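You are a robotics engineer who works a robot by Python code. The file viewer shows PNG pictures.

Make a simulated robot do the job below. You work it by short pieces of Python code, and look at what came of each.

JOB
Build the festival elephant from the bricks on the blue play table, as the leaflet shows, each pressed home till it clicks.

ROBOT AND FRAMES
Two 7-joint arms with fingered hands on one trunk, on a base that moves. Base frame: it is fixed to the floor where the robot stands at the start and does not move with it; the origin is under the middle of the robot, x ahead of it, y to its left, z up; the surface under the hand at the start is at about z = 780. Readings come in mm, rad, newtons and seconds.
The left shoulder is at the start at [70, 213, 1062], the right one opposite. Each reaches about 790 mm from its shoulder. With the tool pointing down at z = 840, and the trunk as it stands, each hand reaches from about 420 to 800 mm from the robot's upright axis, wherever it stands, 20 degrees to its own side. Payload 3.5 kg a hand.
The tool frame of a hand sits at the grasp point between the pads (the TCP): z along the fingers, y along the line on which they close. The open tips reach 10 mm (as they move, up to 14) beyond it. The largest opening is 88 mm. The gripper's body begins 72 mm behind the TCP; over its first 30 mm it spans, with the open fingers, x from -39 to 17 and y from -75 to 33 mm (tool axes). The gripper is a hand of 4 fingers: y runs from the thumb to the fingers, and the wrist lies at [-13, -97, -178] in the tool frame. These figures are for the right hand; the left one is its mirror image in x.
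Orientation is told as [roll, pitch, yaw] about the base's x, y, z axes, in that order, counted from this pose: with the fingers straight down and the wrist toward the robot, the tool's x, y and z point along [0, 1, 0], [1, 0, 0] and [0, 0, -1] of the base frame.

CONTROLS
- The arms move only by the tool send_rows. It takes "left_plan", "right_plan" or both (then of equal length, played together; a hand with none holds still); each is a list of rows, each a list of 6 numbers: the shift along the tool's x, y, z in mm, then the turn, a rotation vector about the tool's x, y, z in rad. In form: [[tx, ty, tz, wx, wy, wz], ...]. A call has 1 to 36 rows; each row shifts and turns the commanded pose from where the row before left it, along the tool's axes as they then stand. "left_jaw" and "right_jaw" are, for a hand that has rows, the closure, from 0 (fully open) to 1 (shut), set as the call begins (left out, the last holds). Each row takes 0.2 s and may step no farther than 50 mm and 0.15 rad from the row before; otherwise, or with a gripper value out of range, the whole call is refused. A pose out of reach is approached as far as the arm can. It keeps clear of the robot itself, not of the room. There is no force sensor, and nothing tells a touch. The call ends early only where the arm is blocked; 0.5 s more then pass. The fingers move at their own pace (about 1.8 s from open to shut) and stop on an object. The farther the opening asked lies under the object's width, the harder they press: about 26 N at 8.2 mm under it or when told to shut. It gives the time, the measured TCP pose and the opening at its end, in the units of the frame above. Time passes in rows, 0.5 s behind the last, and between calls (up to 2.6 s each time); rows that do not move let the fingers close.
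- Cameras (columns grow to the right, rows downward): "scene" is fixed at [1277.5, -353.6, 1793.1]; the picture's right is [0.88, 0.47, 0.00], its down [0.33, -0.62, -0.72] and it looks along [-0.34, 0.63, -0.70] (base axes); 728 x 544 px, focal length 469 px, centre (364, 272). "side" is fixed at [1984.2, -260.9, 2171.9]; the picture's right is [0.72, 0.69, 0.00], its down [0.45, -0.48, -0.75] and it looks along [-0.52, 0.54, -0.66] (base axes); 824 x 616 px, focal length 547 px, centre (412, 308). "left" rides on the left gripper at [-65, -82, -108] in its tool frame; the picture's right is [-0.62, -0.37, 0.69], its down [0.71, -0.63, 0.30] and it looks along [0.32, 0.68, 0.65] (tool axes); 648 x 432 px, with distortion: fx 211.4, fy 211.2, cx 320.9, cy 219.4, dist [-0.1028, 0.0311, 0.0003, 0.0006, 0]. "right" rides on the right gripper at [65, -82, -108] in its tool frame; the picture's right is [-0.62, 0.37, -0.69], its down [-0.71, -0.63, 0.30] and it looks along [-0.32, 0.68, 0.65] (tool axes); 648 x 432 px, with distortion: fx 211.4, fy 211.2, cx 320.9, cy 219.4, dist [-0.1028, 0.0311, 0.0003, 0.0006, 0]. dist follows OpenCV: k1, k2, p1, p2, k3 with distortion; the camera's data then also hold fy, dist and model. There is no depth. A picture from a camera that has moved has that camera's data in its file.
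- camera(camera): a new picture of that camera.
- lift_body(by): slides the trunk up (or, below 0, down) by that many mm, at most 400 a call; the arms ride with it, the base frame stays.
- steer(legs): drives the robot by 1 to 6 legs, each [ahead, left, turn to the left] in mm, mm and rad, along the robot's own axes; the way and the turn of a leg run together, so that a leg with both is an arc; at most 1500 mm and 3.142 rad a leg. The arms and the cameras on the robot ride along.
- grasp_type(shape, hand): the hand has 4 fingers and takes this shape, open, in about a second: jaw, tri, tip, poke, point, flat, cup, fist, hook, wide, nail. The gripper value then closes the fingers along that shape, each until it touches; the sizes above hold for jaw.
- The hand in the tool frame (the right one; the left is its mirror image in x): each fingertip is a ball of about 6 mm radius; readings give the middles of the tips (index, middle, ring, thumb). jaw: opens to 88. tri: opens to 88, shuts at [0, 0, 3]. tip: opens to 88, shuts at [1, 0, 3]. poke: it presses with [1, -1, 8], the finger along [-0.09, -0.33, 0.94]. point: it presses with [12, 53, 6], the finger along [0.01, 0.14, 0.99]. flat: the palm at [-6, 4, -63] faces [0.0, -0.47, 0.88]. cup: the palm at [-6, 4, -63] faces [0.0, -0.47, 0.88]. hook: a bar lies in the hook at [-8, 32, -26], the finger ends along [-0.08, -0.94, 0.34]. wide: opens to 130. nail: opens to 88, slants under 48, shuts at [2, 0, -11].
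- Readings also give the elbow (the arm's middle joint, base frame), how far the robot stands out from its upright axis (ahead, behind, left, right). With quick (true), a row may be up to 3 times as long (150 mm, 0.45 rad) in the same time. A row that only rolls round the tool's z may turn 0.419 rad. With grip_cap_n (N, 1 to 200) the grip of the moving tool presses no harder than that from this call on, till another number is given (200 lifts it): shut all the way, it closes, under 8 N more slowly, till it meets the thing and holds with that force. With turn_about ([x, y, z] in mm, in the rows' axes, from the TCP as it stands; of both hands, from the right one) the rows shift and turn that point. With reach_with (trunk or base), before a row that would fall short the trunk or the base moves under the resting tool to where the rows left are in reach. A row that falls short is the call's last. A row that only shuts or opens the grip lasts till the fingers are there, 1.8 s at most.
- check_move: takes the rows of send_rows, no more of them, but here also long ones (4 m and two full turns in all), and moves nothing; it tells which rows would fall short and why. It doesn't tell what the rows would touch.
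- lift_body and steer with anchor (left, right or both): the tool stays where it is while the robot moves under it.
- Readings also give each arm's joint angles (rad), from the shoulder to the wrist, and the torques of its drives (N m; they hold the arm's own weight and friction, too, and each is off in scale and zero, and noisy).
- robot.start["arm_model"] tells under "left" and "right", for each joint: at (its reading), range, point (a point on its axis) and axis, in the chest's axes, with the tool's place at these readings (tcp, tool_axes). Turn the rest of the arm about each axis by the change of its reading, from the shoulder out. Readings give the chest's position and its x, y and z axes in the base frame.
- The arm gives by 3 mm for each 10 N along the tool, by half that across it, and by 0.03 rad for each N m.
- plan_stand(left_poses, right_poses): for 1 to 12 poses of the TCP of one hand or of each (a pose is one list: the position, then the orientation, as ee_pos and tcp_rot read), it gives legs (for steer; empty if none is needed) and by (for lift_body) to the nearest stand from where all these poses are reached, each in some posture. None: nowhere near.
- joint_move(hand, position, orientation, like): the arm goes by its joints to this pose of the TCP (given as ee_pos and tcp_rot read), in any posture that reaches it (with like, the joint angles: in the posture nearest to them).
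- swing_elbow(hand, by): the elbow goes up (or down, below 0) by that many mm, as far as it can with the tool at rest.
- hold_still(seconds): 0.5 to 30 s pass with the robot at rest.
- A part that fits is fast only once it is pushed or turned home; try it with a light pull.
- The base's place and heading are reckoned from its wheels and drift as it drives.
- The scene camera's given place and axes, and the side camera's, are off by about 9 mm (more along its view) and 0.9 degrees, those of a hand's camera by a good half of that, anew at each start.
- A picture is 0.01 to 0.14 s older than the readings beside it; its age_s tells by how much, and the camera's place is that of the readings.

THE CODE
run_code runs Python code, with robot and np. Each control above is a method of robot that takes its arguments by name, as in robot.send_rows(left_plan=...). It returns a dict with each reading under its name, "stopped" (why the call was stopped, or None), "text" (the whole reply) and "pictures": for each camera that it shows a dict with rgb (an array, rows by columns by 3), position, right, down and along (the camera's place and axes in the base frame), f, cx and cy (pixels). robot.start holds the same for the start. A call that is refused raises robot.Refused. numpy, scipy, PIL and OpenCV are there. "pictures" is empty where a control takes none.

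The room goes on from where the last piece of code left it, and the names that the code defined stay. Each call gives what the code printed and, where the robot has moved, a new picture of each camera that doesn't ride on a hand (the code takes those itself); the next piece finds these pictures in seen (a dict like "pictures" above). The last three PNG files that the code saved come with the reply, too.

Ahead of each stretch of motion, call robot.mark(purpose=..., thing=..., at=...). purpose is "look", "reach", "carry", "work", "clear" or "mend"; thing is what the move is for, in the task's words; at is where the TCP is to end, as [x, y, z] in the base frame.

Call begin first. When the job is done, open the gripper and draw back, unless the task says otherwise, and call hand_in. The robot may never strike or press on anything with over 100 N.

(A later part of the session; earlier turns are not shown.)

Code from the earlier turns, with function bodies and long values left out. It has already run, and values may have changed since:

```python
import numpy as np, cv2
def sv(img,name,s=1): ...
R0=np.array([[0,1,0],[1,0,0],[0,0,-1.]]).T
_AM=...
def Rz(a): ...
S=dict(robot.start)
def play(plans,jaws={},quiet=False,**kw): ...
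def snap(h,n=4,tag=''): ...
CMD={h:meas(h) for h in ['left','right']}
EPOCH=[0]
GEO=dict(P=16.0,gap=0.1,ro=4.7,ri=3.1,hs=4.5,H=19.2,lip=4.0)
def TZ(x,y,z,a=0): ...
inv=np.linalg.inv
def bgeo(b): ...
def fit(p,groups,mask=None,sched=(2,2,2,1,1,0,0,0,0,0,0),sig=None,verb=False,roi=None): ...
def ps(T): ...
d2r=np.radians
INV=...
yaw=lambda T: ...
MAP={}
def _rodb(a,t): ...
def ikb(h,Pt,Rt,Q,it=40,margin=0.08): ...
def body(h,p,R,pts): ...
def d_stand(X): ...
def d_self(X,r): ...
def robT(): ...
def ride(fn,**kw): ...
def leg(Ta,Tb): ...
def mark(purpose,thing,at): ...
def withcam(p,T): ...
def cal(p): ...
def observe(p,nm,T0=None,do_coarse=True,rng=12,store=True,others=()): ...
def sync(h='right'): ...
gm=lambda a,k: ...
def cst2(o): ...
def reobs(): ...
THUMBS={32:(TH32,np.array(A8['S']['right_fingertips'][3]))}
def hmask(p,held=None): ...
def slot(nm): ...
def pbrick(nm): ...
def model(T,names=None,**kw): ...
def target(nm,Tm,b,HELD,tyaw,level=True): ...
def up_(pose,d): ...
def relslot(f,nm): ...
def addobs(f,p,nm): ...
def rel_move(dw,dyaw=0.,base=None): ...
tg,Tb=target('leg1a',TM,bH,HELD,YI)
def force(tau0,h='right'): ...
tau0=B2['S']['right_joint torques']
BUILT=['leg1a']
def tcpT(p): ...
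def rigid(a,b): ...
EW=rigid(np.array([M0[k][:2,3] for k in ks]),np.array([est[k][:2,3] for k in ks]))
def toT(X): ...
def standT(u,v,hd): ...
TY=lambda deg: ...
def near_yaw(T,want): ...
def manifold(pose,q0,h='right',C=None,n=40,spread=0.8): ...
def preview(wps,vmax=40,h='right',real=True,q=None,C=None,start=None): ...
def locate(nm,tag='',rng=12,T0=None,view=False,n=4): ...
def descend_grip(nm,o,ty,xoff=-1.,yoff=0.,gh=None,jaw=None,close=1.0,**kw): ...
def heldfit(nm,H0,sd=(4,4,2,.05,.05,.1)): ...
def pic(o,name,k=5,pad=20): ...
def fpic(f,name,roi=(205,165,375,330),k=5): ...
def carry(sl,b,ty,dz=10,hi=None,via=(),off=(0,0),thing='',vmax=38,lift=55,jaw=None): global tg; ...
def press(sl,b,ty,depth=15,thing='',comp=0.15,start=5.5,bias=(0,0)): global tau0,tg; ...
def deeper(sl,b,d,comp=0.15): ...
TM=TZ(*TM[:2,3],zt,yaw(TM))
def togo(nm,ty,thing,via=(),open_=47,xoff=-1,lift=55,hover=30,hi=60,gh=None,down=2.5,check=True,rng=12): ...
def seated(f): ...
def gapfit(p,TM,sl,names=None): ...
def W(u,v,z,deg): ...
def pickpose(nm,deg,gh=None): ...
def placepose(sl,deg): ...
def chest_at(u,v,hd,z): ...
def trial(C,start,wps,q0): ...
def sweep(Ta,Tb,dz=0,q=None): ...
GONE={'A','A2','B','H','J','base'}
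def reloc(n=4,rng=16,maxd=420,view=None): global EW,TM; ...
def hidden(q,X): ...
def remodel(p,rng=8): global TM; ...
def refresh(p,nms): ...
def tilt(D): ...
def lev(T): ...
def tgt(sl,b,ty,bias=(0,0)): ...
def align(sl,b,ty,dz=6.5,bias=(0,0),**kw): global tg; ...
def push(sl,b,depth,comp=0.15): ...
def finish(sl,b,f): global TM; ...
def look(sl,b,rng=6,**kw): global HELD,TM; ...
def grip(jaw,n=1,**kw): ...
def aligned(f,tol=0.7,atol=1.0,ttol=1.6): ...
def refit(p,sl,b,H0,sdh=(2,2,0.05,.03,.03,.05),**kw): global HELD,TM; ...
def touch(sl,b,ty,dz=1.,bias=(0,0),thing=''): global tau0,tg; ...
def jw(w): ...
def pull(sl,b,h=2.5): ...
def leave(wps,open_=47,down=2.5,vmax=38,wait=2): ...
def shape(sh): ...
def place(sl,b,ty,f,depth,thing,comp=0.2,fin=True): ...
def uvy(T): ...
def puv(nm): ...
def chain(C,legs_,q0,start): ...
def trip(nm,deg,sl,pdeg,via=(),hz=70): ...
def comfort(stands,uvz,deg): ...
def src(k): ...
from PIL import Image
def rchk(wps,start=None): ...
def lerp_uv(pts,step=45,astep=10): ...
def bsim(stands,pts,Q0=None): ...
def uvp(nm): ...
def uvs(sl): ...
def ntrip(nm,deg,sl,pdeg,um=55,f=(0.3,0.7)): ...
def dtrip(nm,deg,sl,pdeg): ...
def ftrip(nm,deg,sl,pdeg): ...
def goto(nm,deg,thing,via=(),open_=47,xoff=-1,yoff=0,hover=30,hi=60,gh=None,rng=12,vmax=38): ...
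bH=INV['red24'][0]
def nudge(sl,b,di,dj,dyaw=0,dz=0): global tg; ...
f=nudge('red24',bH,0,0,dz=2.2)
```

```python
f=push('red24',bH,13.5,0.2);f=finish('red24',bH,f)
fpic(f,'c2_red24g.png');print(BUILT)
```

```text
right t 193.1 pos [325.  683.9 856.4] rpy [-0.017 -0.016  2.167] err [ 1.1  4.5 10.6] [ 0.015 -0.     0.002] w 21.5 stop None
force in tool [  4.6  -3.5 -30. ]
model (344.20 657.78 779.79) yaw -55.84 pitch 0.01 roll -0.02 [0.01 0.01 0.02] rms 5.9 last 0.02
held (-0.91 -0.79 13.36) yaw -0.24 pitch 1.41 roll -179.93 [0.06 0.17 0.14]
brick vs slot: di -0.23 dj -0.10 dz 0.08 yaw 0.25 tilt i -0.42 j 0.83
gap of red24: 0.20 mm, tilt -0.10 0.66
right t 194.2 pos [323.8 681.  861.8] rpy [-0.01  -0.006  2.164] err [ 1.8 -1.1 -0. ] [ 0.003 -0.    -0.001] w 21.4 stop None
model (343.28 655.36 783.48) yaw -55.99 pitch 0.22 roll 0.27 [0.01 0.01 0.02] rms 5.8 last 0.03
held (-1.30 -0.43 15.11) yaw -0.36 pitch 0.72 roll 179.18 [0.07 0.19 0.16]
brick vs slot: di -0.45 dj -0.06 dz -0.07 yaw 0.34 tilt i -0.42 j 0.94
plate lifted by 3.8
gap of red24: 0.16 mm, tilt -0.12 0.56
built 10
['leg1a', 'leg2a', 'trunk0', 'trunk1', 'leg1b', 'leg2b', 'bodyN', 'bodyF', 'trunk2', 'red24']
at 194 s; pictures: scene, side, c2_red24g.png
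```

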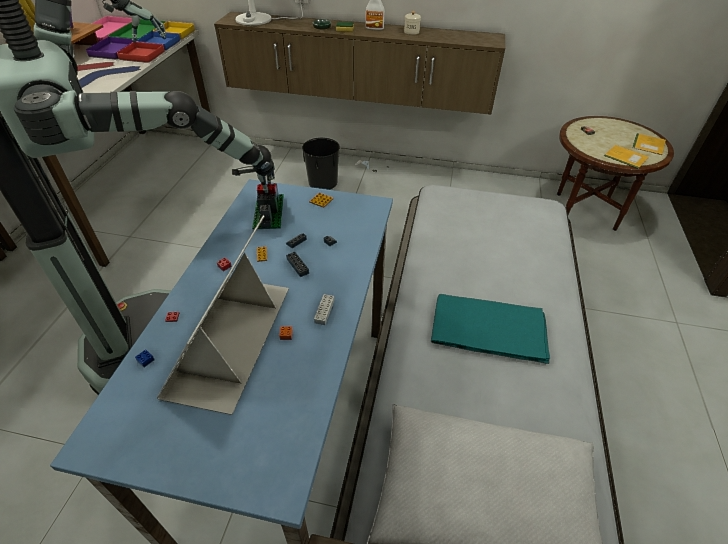

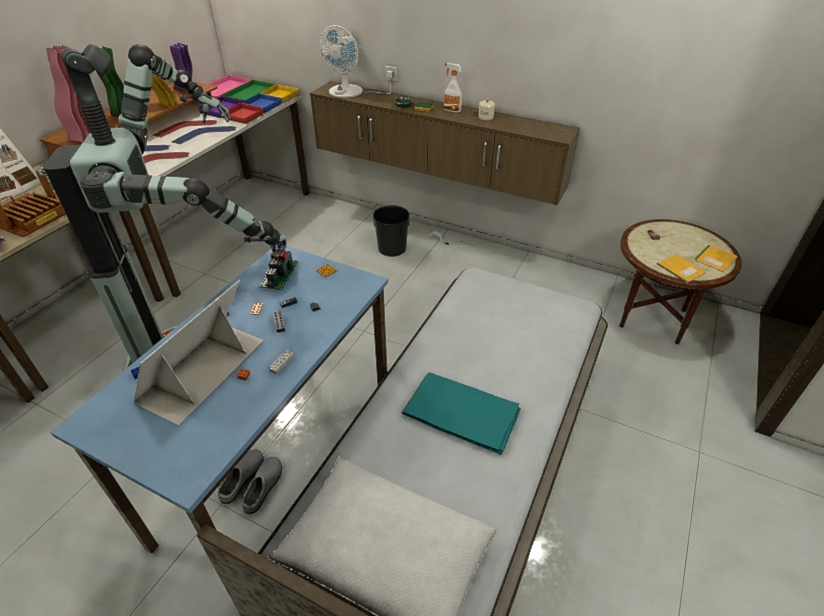

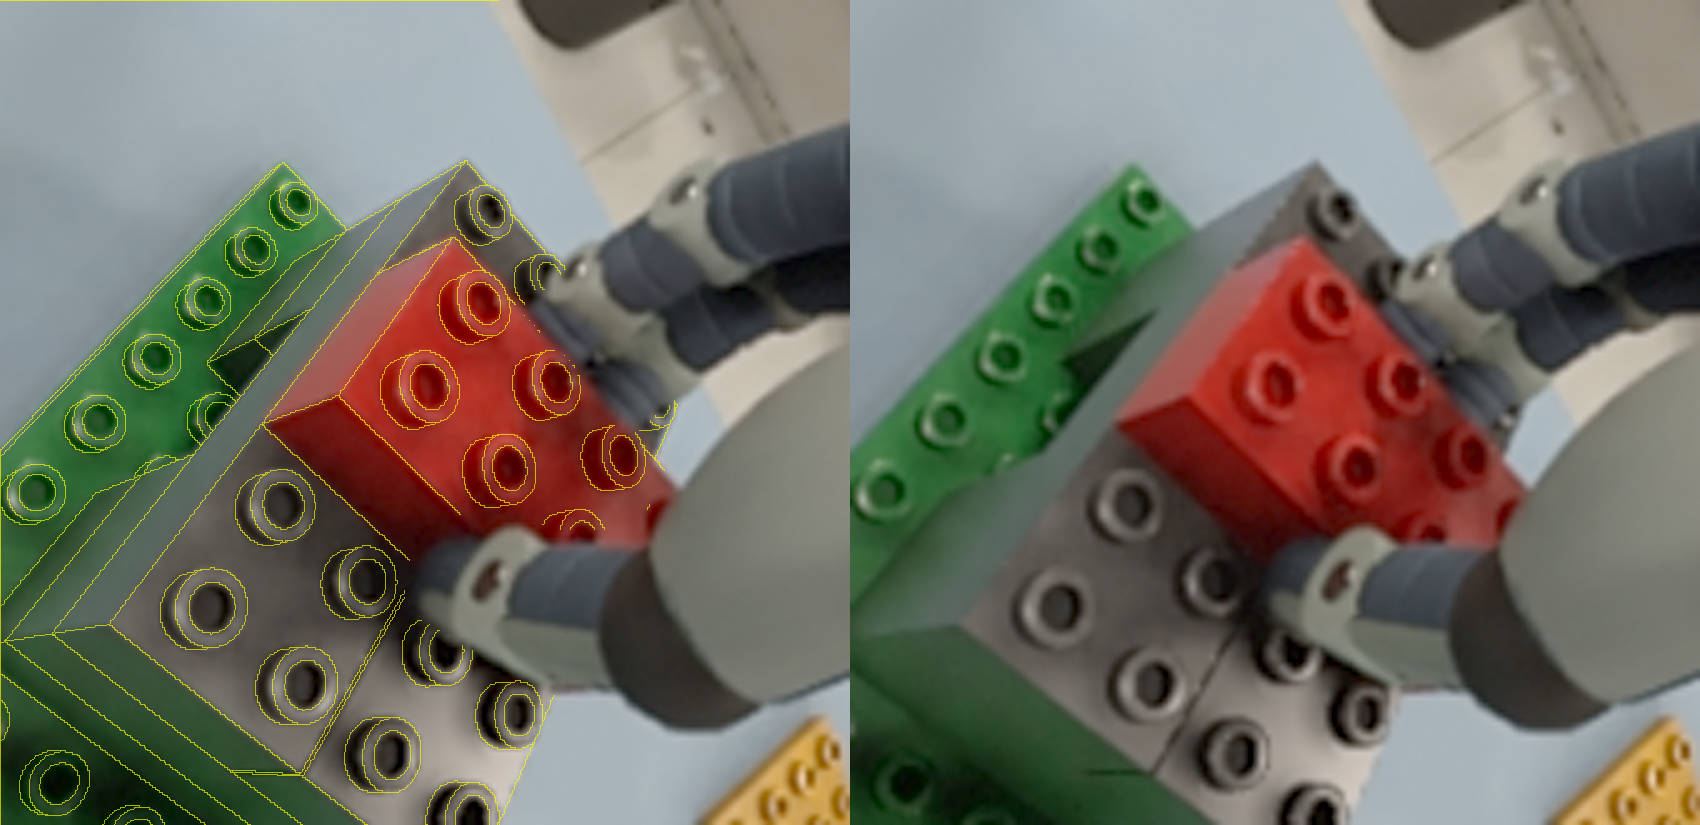

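```python
def seq_pts(items,start):
    pts=[start];segs=[]
    for fn,nm,d,sl,p in items:
        t=fn(nm,d,sl,p);prev=pts[-1]
        back=[(x[0],x[1],x[2],0) for x in t[::-1][2:]]
        up=(prev[0],prev[1],max(prev[2]+45,885),prev[3])
        L=np.cumsum([0]+[np.hypot(a[0]-b[0],a[1]-b[1]) for a,b in zip([up]+back[:-1],back)])[1:]
        back=[(x[0],x[1],x[2],prev[3]+(d-prev[3])*l/L[-1]) for x,l in zip(back,L)]
        segs.append([prev,up]+back+t[1:]);pts.append(t[-1])
    return segs
def bseq(G,items,start,q0):
    Q=np.tile(q0,(len(G),1));out=[]
    for sg in seq_pts(items,start):
        sc=np.zeros(len(G));inf=np.zeros((len(G),4))
        h='right';Rb=_rodb([0,0,1],G[:,2]);o=G[:,[0,1,3]];m=_AM[h]['rng'];E=np.zeros(len(G));CL=np.full(len(G),999.);DS=CL.copy();MG=CL.copy()
        for k,p in enumerate(lerp_uv(sg)):
            Pt=np.einsum('nji,nj->ni',Rb,p[:3]-o);Rt=_rodb([0,0,1],d2r(p[3])-G[:,2])@R0
            Q,e,pp,R,pts_=ikb(h,Pt,Rt,Q,25 if k==0 else 6,0.1);X,r=body(h,pp,R,pts_)
            E=np.maximum(E,e);DS=np.minimum(DS,d_self(X,r));CL=np.minimum(CL,(d_stand(X@Rb.transpose(0,2,1)+o[:,None])-r).min(1))
            mg=np.minimum(Q-m[:,0],m[:,1]-Q);mg[:,3]=np.minimum(mg[:,3]*1.5,Q[:,3]-0.3);MG=np.minimum(MG,mg.min(1))
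        out.append(np.where(E<2,np.minimum(np.minimum(MG,DS/120),(CL-10)/50),-1))
    return np.array(out).T
GB=np.array([(u,v,d2r(hd),1273) for u in (-175,-200,-225,-250) for v in (520,560,600,640) for hd in (55,62,68,75,82)])
q0=np.array(S['right_joint angles']);st0=(*uvs('red24')[0],900,106)
for items in ([(dtrip,'L',238,'rump',196),(dtrip,'E',224,'head',196),(dtrip,'K',-35,'brow',196),(ftrip,'white',89,'white',196)],
              [(dtrip,'L',238,'rump',196),(dtrip,'E',224,'head',196),(dtrip,'K',325,'brow',196),(ftrip,'white',89,'white',196)],
              [(dtrip,'L',238,'rump',196),(dtrip,'E',224,'head',196),(dtrip,'K',145,'brow',16),(ftrip,'white',-91,'white',16),(dtrip,'yel24',-68,'yel24',16)],
              [(dtrip,'L',238,'rump',196),(dtrip,'E',224,'head',196),(dtrip,'K',-35,'brow',196),(ftrip,'white',-91,'white',16),(dtrip,'yel24',-68,'yel24',16)]):
    M=bseq(GB,items,st0,q0);print([(i[1],i[2],i[4]) for i in items])
    for i in np.argsort(-M.min(1))[:6]: print('  ',GB[i,:2],round(np.degrees(GB[i,2])),M[i].round(2))
```

```text
[('L', 238, 196), ('E', 224, 196), ('K', -35, 196), ('white', 89, 196)]
   [-200.  560.] 75 [0.31 0.31 0.43 0.28]
   [-200.  640.] 55 [0.34 0.28 0.3  0.31]
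   [-200.  600.] 62 [0.27 0.27 0.4  0.28]
   [-175.  560.] 75 [0.4  0.23 0.39 0.31]
   [-175.  520.] 82 [0.32 0.32 0.42 0.22]
   [-175.  640.] 55 [0.25 0.19 0.27 0.29]
[('L', 238, 196), ('E', 224, 196), ('K', 325, 196), ('white', 89, 196)]
   [-175.  520.] 55 [-1.   -1.   -1.   -0.01]
   [-175.  520.] 62 [-1.   -1.   -1.    0.26]
   [-175.  520.] 68 [-1. -1. -1. -1.]
   [-175.  520.] 75 [ 0.03  0.03 -1.   -1.  ]
   [-175.  520.] 82 [ 0.32  0.32 -1.    0.1 ]
   [-175.  560.] 55 [-1.   -1.   -1.    0.41]
[('L', 238, 196), ('E', 224, 196), ('K', 145, 16), ('white', -91, 16), ('yel24', -68, 16)]
   [-175.  560.] 75 [0.4  0.23 0.24 0.37 0.29]
   [-175.  520.] 82 [0.32 0.32 0.18 0.4  0.3 ]
   [-200.  560.] 82 [0.34 0.2  0.16 0.29 0.23]
   [-175.  600.] 68 [0.32 0.16 0.29 0.31 0.24]
   [-200.  600.] 75 [0.26 0.13 0.21 0.33 0.29]
   [-175.  600.] 82 [0.12 0.1  0.15 0.18 0.32]
[('L', 238, 196), ('E', 224, 196), ('K', -35, 196), ('white', -91, 16), ('yel24', -68, 16)]
   [-225.  600.] 68 [0.26 0.28 0.37 0.36 0.24]
   [-225.  640.] 62 [0.35 0.23 0.44 0.31 0.21]
   [-200.  560.] 75 [0.31 0.31 0.43 0.31 0.21]
   [-250.  640.] 68 [0.3  0.24 0.37 0.29 0.2 ]
   [-250.  600.] 75 [0.2  0.2  0.28 0.32 0.22]
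   [-200.  600.] 62 [0.27 0.27 0.4  0.31 0.2 ]
at 194 s; pictures: none, as the robot has not moved
```

```python
TB=standT(-185,570,d2r(74));sweep(robT(),TB)
w=up_(CMD['right'],36);mark('clear','red 2x4 brick',w[0]);r=leave([w],47,3.3)
p=snap('right',4,'afterred');o=remodel(p)
mark('reach','grey 2x4 slope brick',pickpose('L',238)[0])
r=ride(robot.steer,legs=[leg(robT(),TB)]);print(r['stopped'] if isinstance(r,dict) else r);EPOCH[0]+=1;sync()
print(toT(robT()[:3,3]),np.degrees(yaw(robT())-TY(0)),toT(CMD['right'][0]))
p=reloc();sv(p['rgb'],'c2_B1.png')
```

```text
sweep (leaflet, column u, leg) [(208, -334, 564), (228, -298, 566), (247, -258, 565), (263, -217, 563), (276, -174, 559), (272, -131, 553), (262, -87, 546)] legs [  11.81 -243.43    0.69]
right t 195.9 pos [324.4 681.3 898. ] rpy [-0.012 -0.006  2.164] err [ 2.4 -0.8  0.2] [ 0.004 -0.002 -0.001] w 46.8 stop None
model (343.68 654.56 780.80) yaw -56.45 pitch -0.02 roll -0.03 rms 5.6
None
[-186.71367863  570.35592697    0.        ] 74.42446068724767 [  37.40455254 1112.23808063  899.1       ]
too few []
at 198 s; pictures: scene, side, c2_B1.png
```

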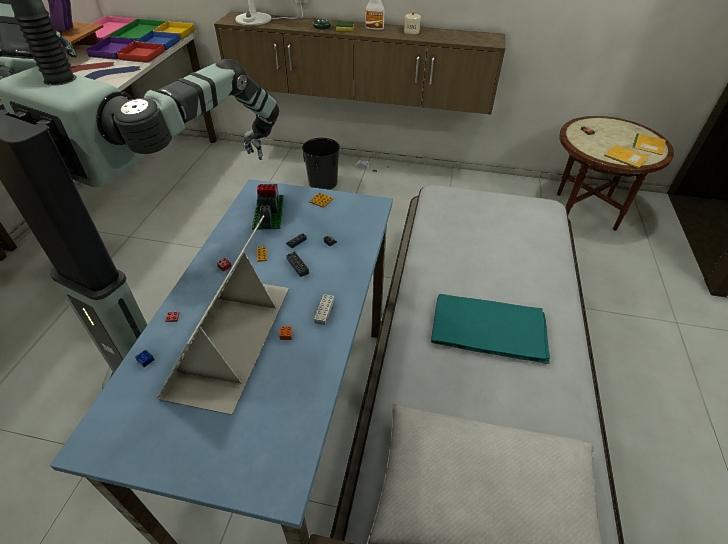

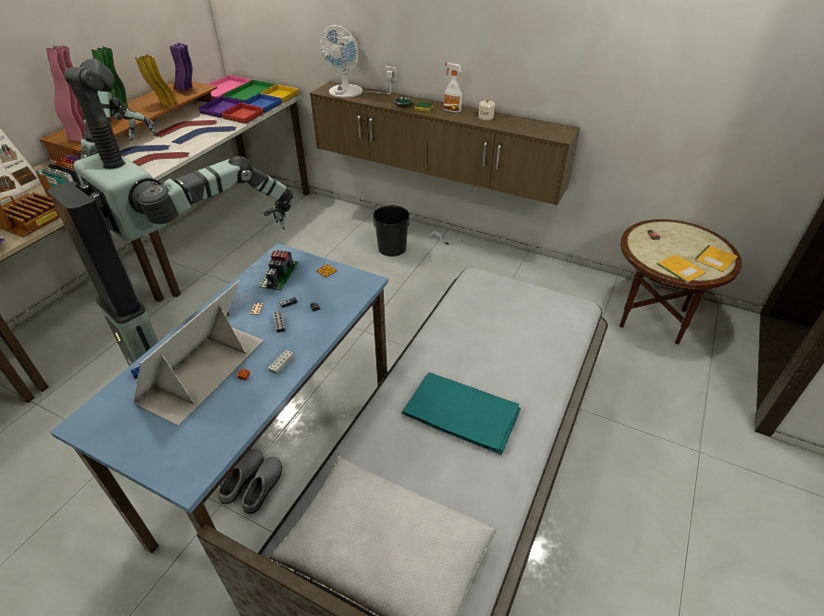

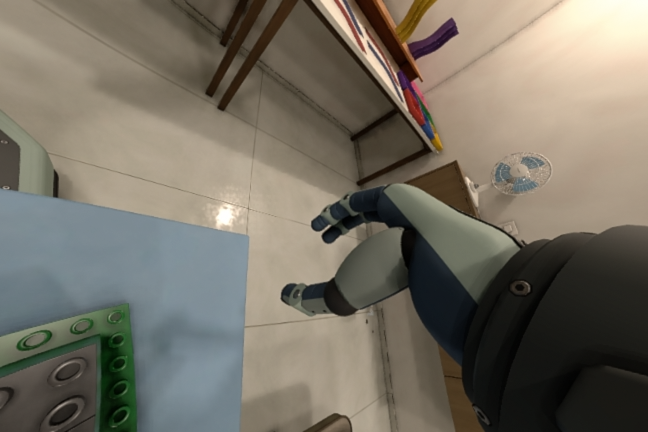

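```python
o=goto('L',238,'grey 2x4 slope brick',via=[W(215,900,900,212)],open_=79,xoff=-1.3,gh=12.5,rng=18,hi=70,hover=32)
if o: pic(o,'c2_La.png');sv(o['p']['rgb'],'c2_La_full.png')
```

```text
rows 15 e 0 leaf 158 self 63 q [ 1.43  0.22 -0.75  1.03 -1.19 -0.8  -2.48] q4max 1.16 worst leaf (161, 3) lowest arm z 962
every row is in reach
right t 201.9 pos [519.  579.2 823.1] rpy [-1.00e-03 -1.00e-03 -1.81e+00] err [ 1.2  1.5 -1.4] [-0.001  0.001 -0.005] w 80.4 stop None
[1.445, 0.232, -0.712, 1.047, -1.14, -0.831, -2.524]
96 L (511.43 577.26 780.02) yaw 166.96 pitch -0.38 roll 0.15 rms 4.6 last 0.01
  in tool (-6.85 3.64 43.09) yaw 179.33 pitch 0.32 roll -179.91
at 202 s; pictures: scene, side, c2_La.png, c2_La_full.png
```

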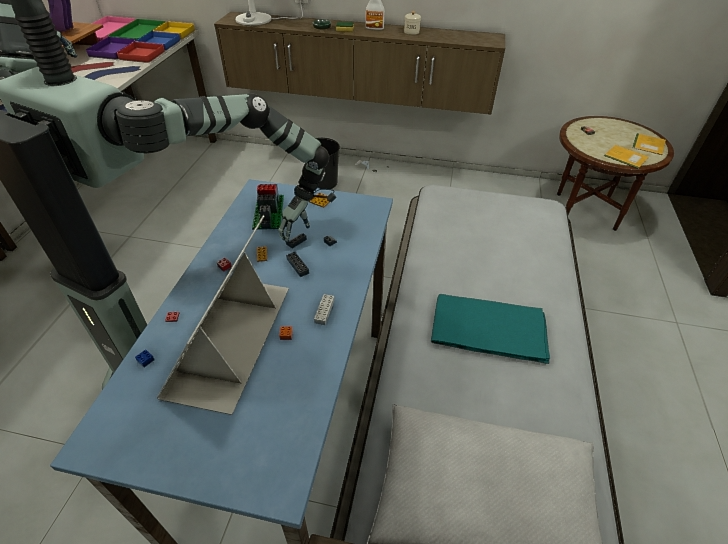

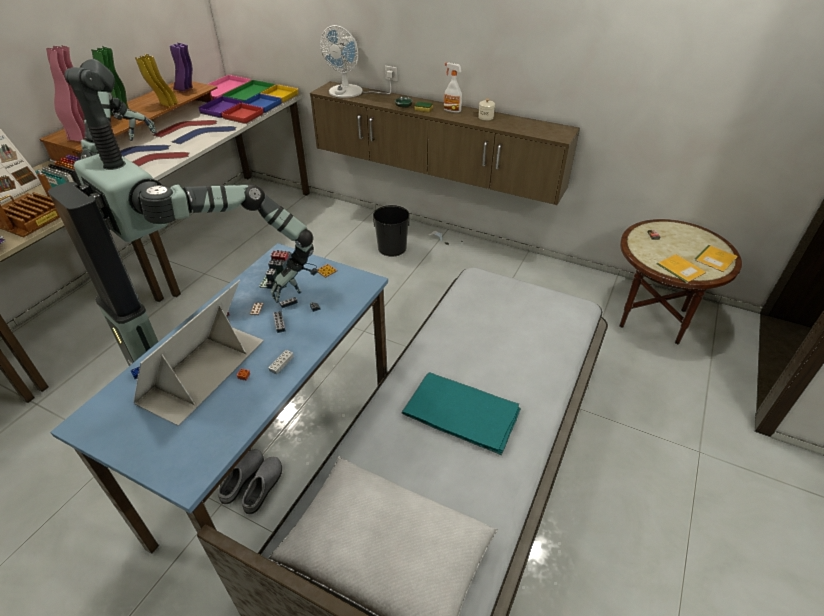

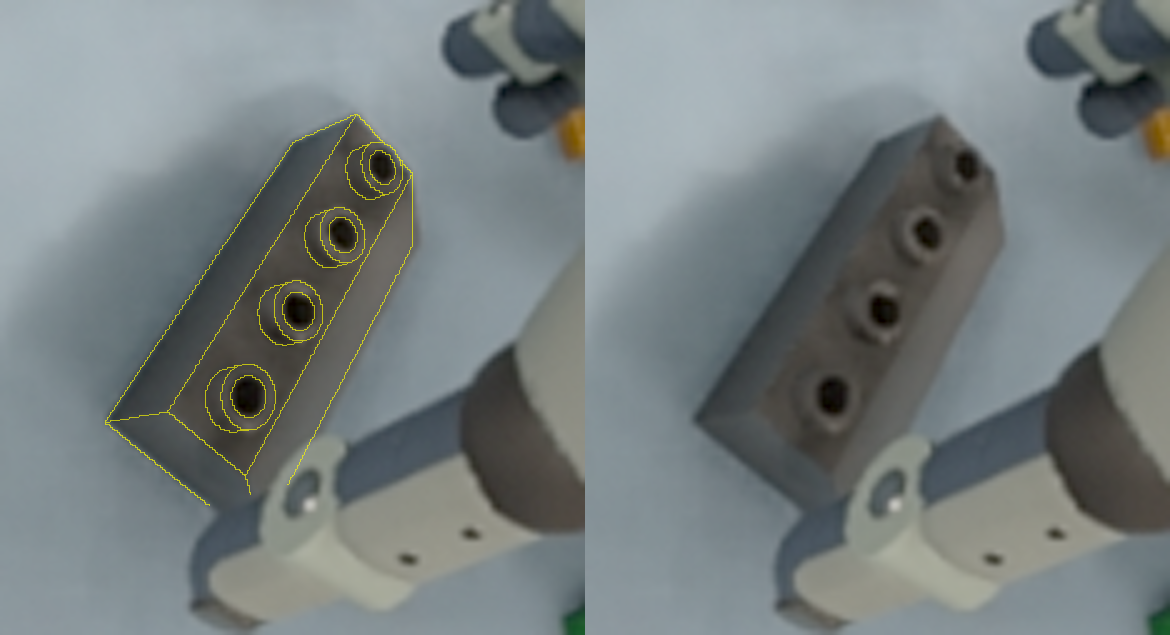

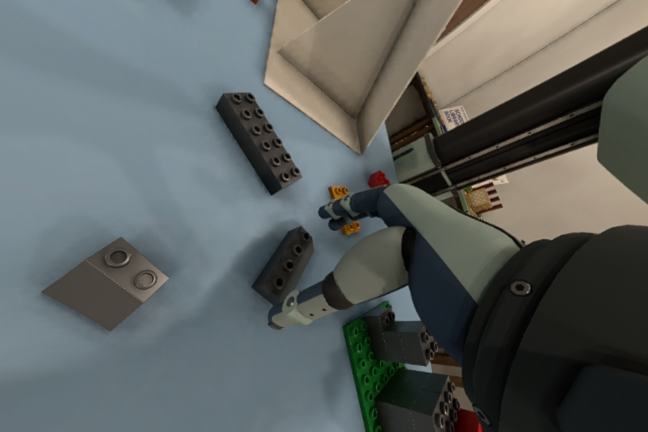

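```python
p=reloc(rng=14);refresh(p,['E','K']);oo=remodel(p)
print(INV['L'][0])
HELD,oh=descend_grip('L',o,TY(238),xoff=-1.3,yoff=0,gh=12.5,jaw=jw(79),close=1.0,n=2)
bH=INV['L'][0];GONE.add('L');pic(oh,'c2_Lb.png')
```

```text
97 K (607.11 634.52 780.90) yaw 74.01 pitch -0.37 roll -0.13 rms 4.7 last 0.02
97 L (511.45 577.28 780.05) yaw 166.95 pitch -0.39 roll 0.13 rms 4.5 last 0.01
97 E (584.76 486.23 779.57) yaw -26.47 pitch -0.29 roll -0.11 rms 4.6 last 0.01
shift at the bricks [-5.4  3. ] turn 3.21 res [[0.4, 0.2], [-1.1, 0.5], [0.6, -0.7]]
97 E (584.76 486.22 779.57) yaw -26.47 pitch -0.29 roll -0.11 rms 4.6 last 0.01
97 K (607.11 634.52 780.90) yaw 74.02 pitch -0.37 roll -0.13 rms 4.7 last 0.02
model (334.14 655.20 780.41) yaw -55.85 pitch 0.17 roll 0.22 rms 5.2
{'nx': 2, 'ny': 4, 'h': 1.0, 'slope': 1, 'T': array([[1., 0., 0., 0.],
       [0., 1., 0., 0.],
       [0., 0., 1., 0.],
       [0., 0., 0., 1.]]), 'studs': True, 'hmm': None}
right t 203.7 pos [511.9 575.5 792.8] rpy [-0.003 -0.003 -1.793] err [-0.8 -1.5  0.3] [-0.002  0.004  0.005] w 80.4 stop None
98 L (511.83 576.63 779.41) yaw 167.40 pitch -0.41 roll 0.35 rms 7.3 last 0.01
  in tool (-0.27 -1.13 13.38) yaw 179.87 pitch 0.23 roll -179.82
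right t 205.6 pos [511.4 575.5 792.6] rpy [-0.003 -0.003 -1.793] err [-1.3 -1.5  0.1] [-0.002  0.004  0.005] w 55.7 stop None
[[8.6, 34.5, 2.4], [-6.7, 34.2, 3.0], [-20.6, -6.4, -50.2], [0.3, -35.1, 3.4]]
held (0.04 1.28 12.48) yaw 179.41 pitch 0.16 roll -179.59 rms 4.6 [0.09 0.13 0.16]
at 206 s; pictures: scene, side, c2_Lb.png
```

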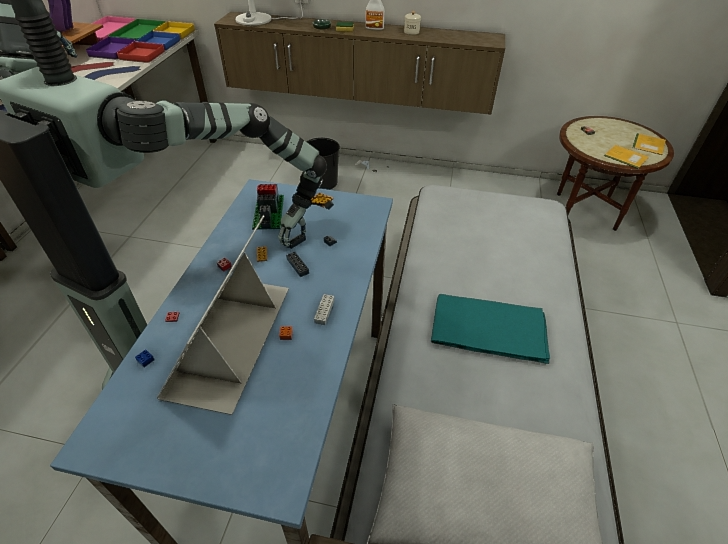

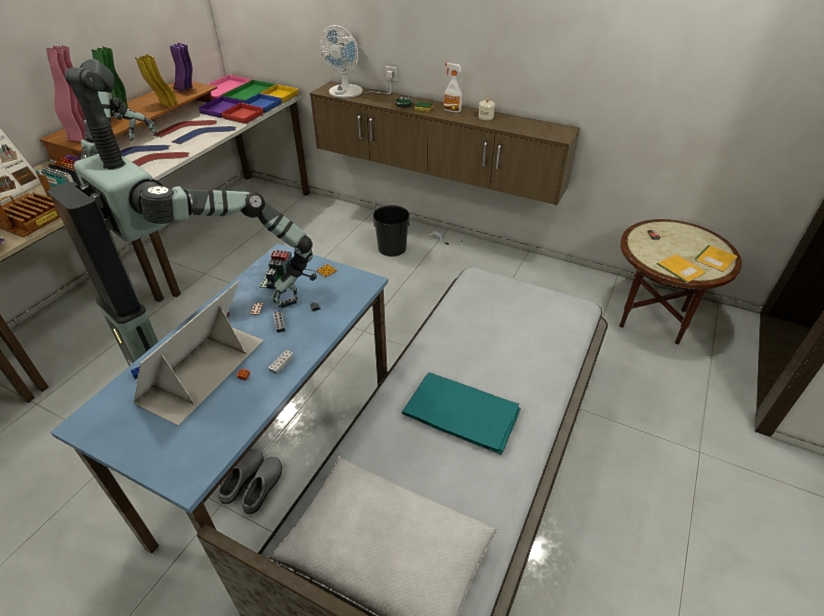

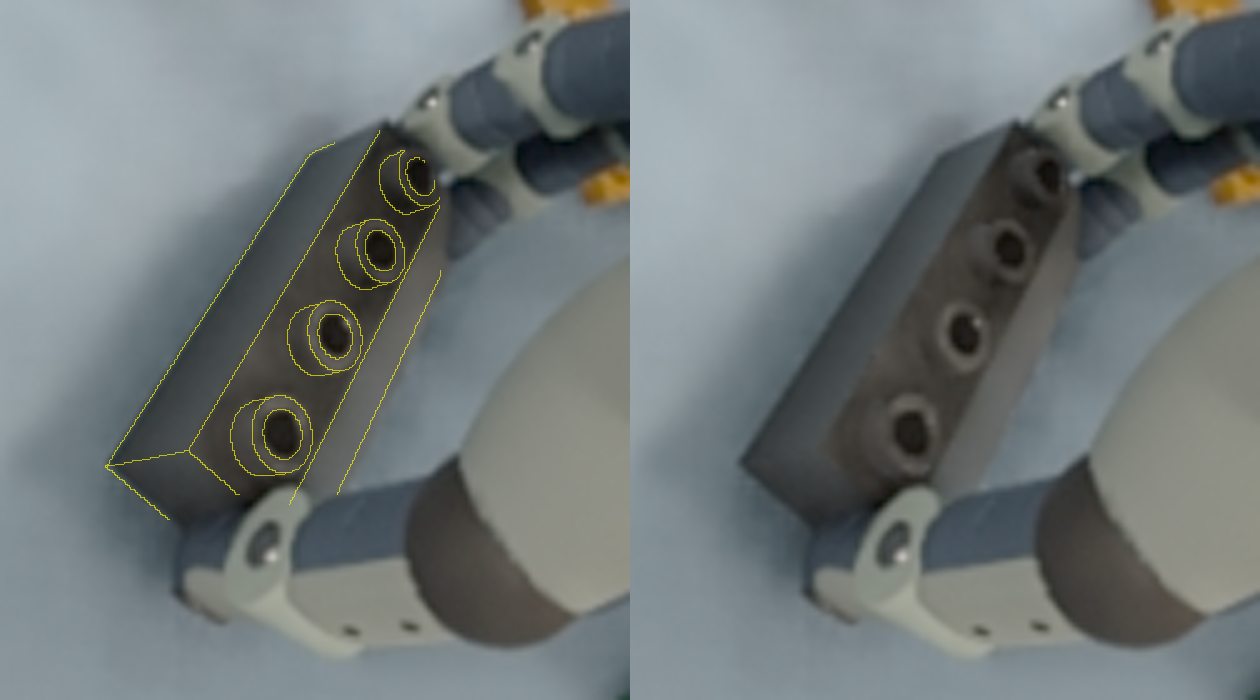

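```python
c=np.array([567.8,566.0]);Du=TZ(*c,0,d2r(-2.5))@TZ(*-c,0,0)
EW=Du@EW
for k in MAP:
    if k not in ('E','K'): MAP[k]=Du@MAP[k]
print(toT(TM[:3,3]),np.degrees(yaw(TM)-TY(0)),toT(robT()[:3,3]))
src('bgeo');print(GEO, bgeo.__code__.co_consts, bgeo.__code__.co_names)
print({k:(v[0].round(1).tolist(),v[1]) for k,v in THUMBS.items()})
pL=oh['p'] if 'p' in oh else snap('right',4,'L')
def crop(p,name,roi,k=10,poly=None):
    x0,y0,x1,y1=roi;im=np.clip(p['rgb'][y0:y1,x0:x1],0,255).astype(np.uint8);im=((im/255.)**0.7*255).astype(np.uint8);im=cv2.resize(im,None,fx=k,fy=k,interpolation=cv2.INTER_CUBIC).copy()
    for x in range((x0//10+1)*10,x1,10): cv2.line(im,((x-x0)*k+k//2,0),((x-x0)*k+k//2,12),(255,255,0),1);cv2.putText(im,str(x),((x-x0)*k-10,26),0,.45,(255,255,0),1)
    for y in range((y0//10+1)*10,y1,10): cv2.line(im,(0,(y-y0)*k+k//2),(12,(y-y0)*k+k//2),(255,255,0),1);cv2.putText(im,str(y),(14,(y-y0)*k+k//2+4),0,.45,(255,255,0),1)
    if poly is not None: cv2.polylines(im,[np.round((np.array(poly)-[x0,y0]+.5)*k).astype(np.int32)],True,(0,255,255),1)
    Image.fromarray(im).save(name)
crop(pL,'c2_thumb63.png',(250,250,350,340))
```

```text
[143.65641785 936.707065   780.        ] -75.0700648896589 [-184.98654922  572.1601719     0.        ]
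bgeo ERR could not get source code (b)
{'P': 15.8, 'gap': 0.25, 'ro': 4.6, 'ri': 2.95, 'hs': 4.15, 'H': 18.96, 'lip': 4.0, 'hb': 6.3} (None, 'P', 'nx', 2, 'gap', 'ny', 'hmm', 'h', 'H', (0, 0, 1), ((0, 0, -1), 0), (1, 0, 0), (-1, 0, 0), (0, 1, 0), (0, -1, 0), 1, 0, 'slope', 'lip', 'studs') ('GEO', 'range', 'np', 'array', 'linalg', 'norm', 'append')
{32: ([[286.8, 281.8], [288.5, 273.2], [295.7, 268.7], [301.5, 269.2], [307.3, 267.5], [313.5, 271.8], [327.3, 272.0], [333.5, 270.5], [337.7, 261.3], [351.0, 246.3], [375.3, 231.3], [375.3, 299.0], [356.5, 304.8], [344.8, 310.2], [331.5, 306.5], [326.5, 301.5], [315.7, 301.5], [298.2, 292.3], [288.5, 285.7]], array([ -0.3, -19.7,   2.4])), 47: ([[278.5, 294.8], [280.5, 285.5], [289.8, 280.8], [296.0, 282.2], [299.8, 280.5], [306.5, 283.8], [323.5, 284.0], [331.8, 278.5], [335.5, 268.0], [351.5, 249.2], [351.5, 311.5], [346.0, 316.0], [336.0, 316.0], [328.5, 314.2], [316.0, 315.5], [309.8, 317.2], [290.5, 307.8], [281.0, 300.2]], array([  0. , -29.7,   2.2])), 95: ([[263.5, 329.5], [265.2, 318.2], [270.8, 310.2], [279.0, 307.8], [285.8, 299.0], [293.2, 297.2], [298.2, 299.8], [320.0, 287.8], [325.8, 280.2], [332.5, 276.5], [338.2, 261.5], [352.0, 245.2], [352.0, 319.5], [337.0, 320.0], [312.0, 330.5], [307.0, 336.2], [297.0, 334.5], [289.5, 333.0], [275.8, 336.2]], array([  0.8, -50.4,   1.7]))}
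at 206 s; pictures: c2_thumb63.png
```

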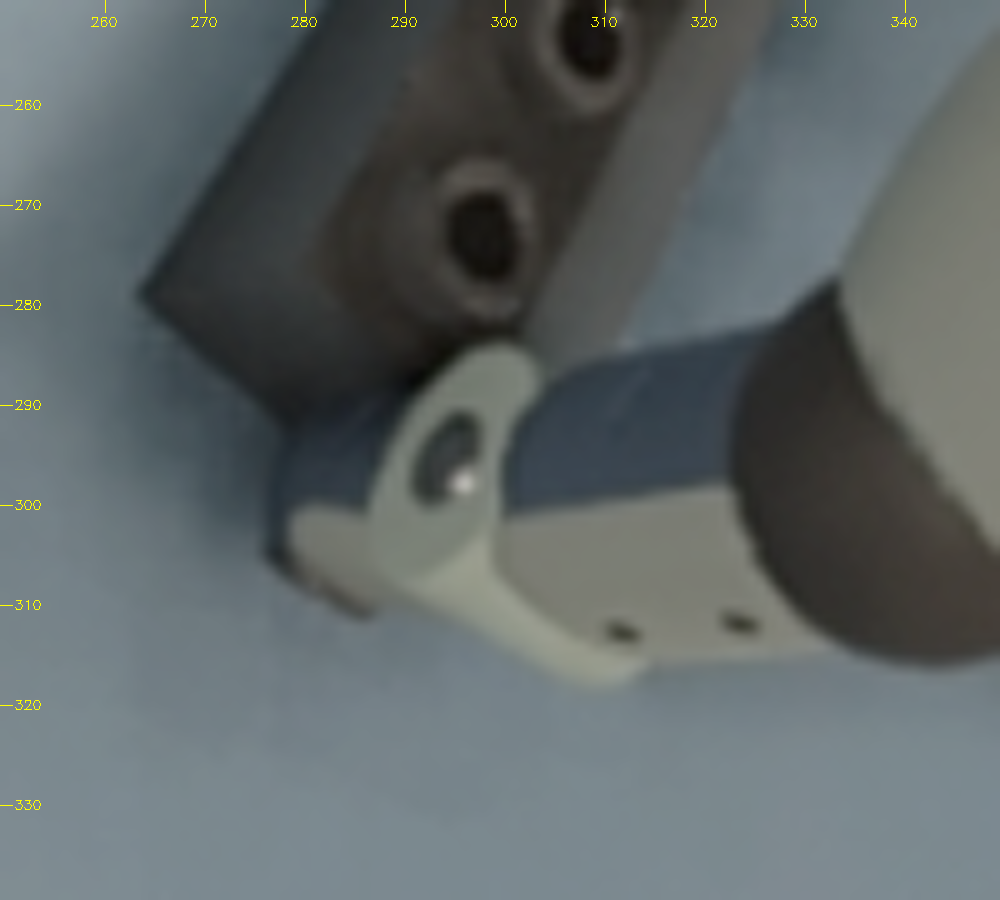

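```python
THUMBS[63]=(np.array([[275.8,305],[276.5,294],[280,291],[290,288.5],[296,283.8],[301,283.3],[304,287],[312,284],[327,281.5],[333,277],[338,263],[351,249],[351,314],[343,316.5],[332,314.8],[315,316.3],[310,318.8],[304,317.5],[292,311],[286,311.5],[279,309]]),np.array([0.3,-35.1,3.4]))
import io,contextlib
def quiet(fn,*a,**k):
    with contextlib.redirect_stdout(io.StringIO()): return fn(*a,**k)
q=cal(pL);Tt=tcpT(pL)
for lip in (3,4,4.7,5.5,6.3):
    GEO['lip']=lip
    gh=dict(b=[bH],T=Tt@HELD,sd=[4,4,2,.05,.05,.1]);mk=hmask(pL,gh);i=fit(q,[gh],mk,sched=(0,)*6)
    oo=quiet(observe,p,'K',do_coarse=False,store=False)
    print(lip,'%.3f'%i['rms'],ps(inv(Tt)@gh['T']),'| K %.3f'%oo['rms'],ps(oo['G']['T']))
GEO['lip']=4.0
```

```text
3 2.573 (-0.03 1.47 12.72) yaw 179.39 pitch 0.01 roll -179.54 | K 4.723 (607.16 634.54 781.06) yaw 74.01 pitch -0.44 roll -0.29
4 2.608 (-0.00 1.40 12.60) yaw 179.40 pitch 0.10 roll -179.55 | K 4.698 (607.11 634.51 780.91) yaw 74.01 pitch -0.34 roll -0.14
4.7 2.581 (0.03 1.32 12.49) yaw 179.41 pitch 0.18 roll -179.57 | K 4.677 (607.07 634.49 780.80) yaw 74.02 pitch -0.28 roll -0.03
5.5 2.532 (0.04 1.30 12.47) yaw 179.41 pitch 0.20 roll -179.58 | K 4.685 (607.01 634.46 780.63) yaw 74.03 pitch -0.20 roll 0.15
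6.3 2.487 (0.00 1.40 12.61) yaw 179.40 pitch 0.09 roll -179.56 | K 4.647 (606.97 634.43 780.40) yaw 74.07 pitch -0.14 roll 0.29
at 206 s; pictures: none, as the robot has not moved
```

```python
GEO['lip']=4.7;HELD=inv(Tt)@gh['T']
tg_,Tb_=target('rump',TM,bH,HELD,TY(196));print('slot brick',pbrick('rump'),'\nheld brick axis in model',(inv(TM)@Tb_)[:3,:3].round(2))
f=carry('rump',bH,TY(196),dz=12,lift=55,hi=45,via=[W(235,925,900,212)],off=(-5,0),thing='grey 2x4 slope brick')
if f: fpic(f,'c2_Lc.png')
```

```text
slot brick {'nx': 2, 'ny': 4, 'h': 1, 'slope': -1, 'T': array([[  1.  ,   0.  ,   0.  , -63.2 ],
       [  0.  ,   1.  ,   0.  ,   0.  ],
       [  0.  ,   0.  ,   1.  ,  63.18],
       [  0.  ,   0.  ,   0.  ,   1.  ]]), 'studs': True, 'hmm': None} 
held brick axis in model [[-1. -0.  0.]
 [ 0. -1.  0.]
 [ 0.  0.  1.]]
rows 10 e 0 leaf 159 self 78 q [ 1.54  0.22  0.04  0.84 -0.85 -0.99 -1.65] q4max 1.15 worst leaf (159, 3) lowest arm z 986
every row is in reach
right t 208.3 pos [297.7 713.2 868.5] rpy [ 0.     0.003 -2.562] err [0.7 0.8 0.7] [ 0.002 -0.003 -0.006] w 54.0 stop None
[1.56, 0.216, 0.019, 0.88, -0.852, -0.963, -1.663]
model (332.82 658.65 780.51) yaw -55.79 pitch 0.05 roll 0.02 [0.01 0.02 0.02] rms 5.7 last 0.01
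held (-0.57 1.53 12.44) yaw 179.59 pitch 1.78 roll -179.67 [0.23 0.04 0.19]
brick vs slot: di -2.33 dj 0.17 dz 12.30 yaw -0.59 tilt i -0.16 j 1.73
at 208 s; pictures: scene, side, c2_Lc.png
```

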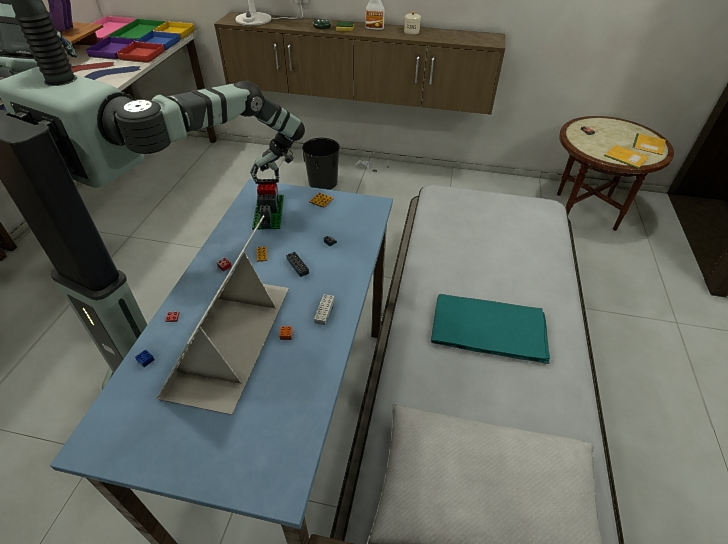

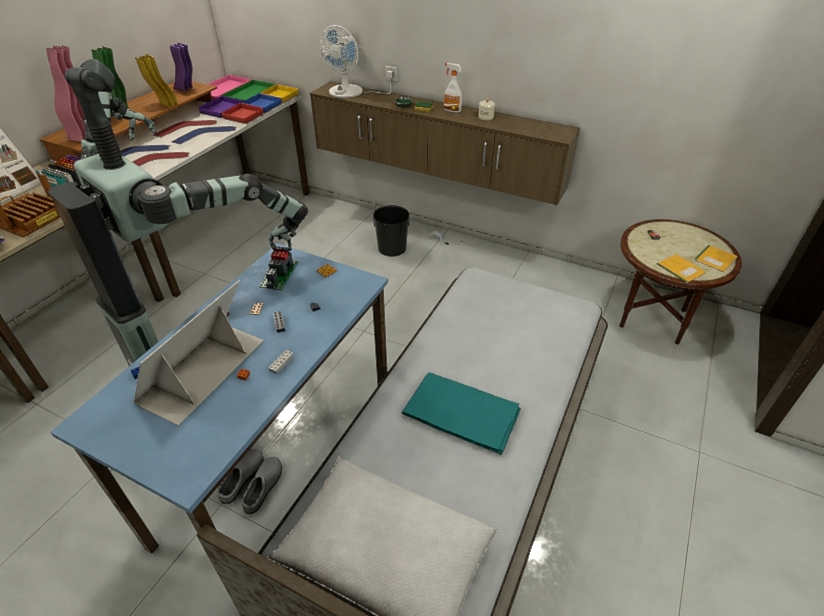

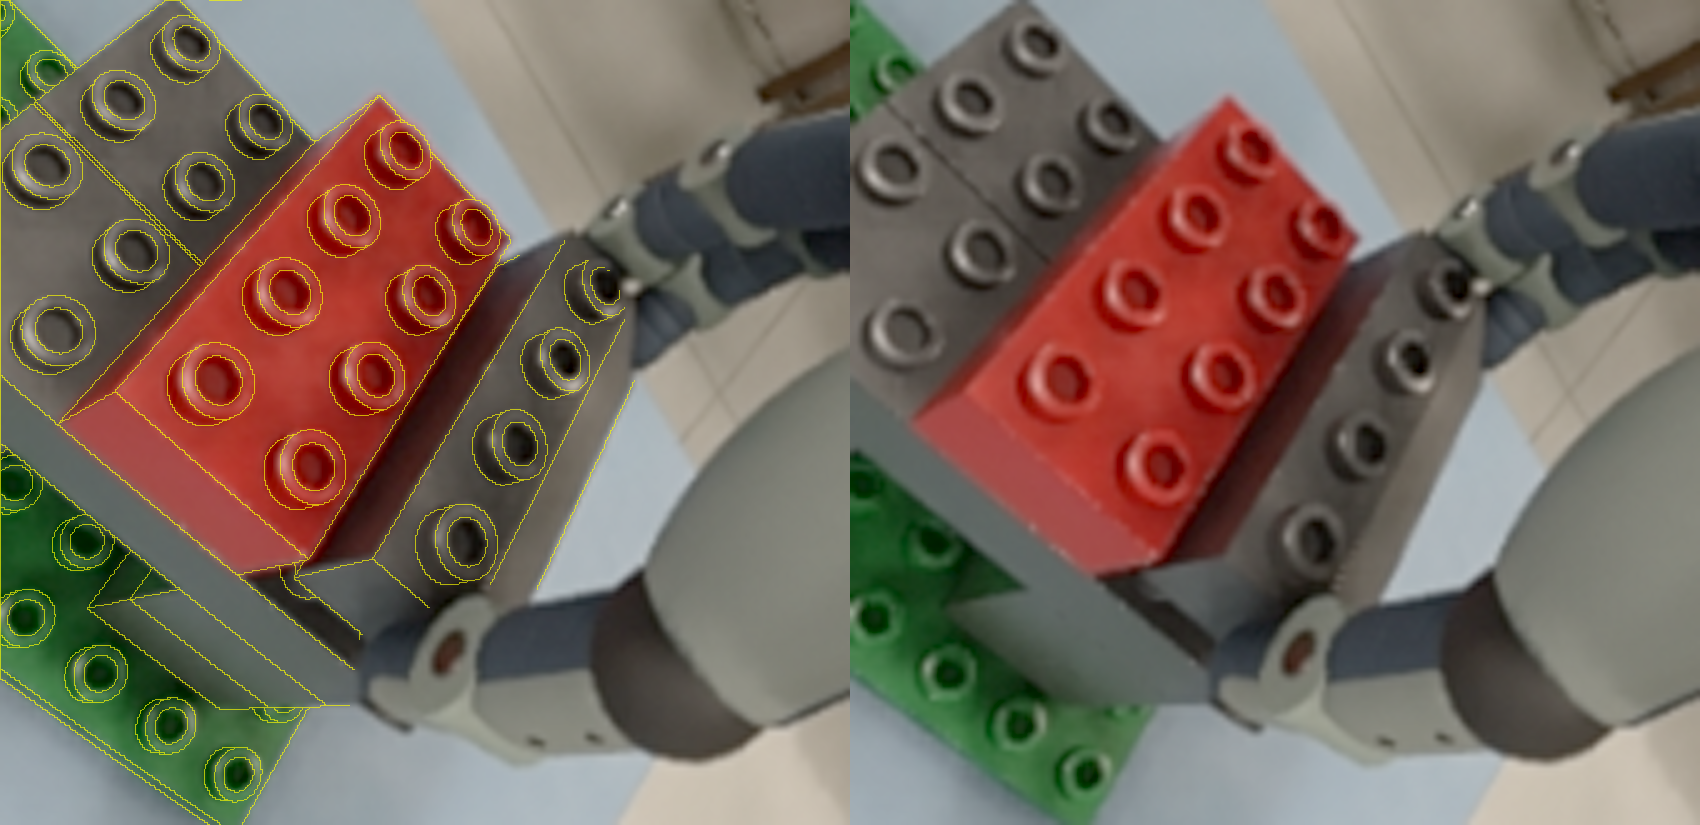

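```python
H0=HELD.copy()
f=align('rump',bH,TY(196),7,bias=(-0.3,0),sdh=(1,1,0.15,.02,.02,.03))
fpic(f,'c2_Ld.png')
```

```text
right t 209.5 pos [296.8 712.5 862.4] rpy [ 0.022  0.007 -2.548] err [-1.7  0.8 -0.8] [0.004 0.    0.004] w 54.0 stop None
model (330.73 658.65 780.11) yaw -55.78 pitch 0.23 roll 0.04 [0.01 0.02 0.02] rms 5.5 last 0.01
held (-0.69 1.61 12.56) yaw 179.73 pitch 1.87 roll -179.75 [0.15 0.05 0.12]
brick vs slot: di -1.11 dj 0.76 dz 6.26 yaw 0.06 tilt i 0.10 j 0.37
at 210 s; pictures: scene, side, c2_Ld.png
```

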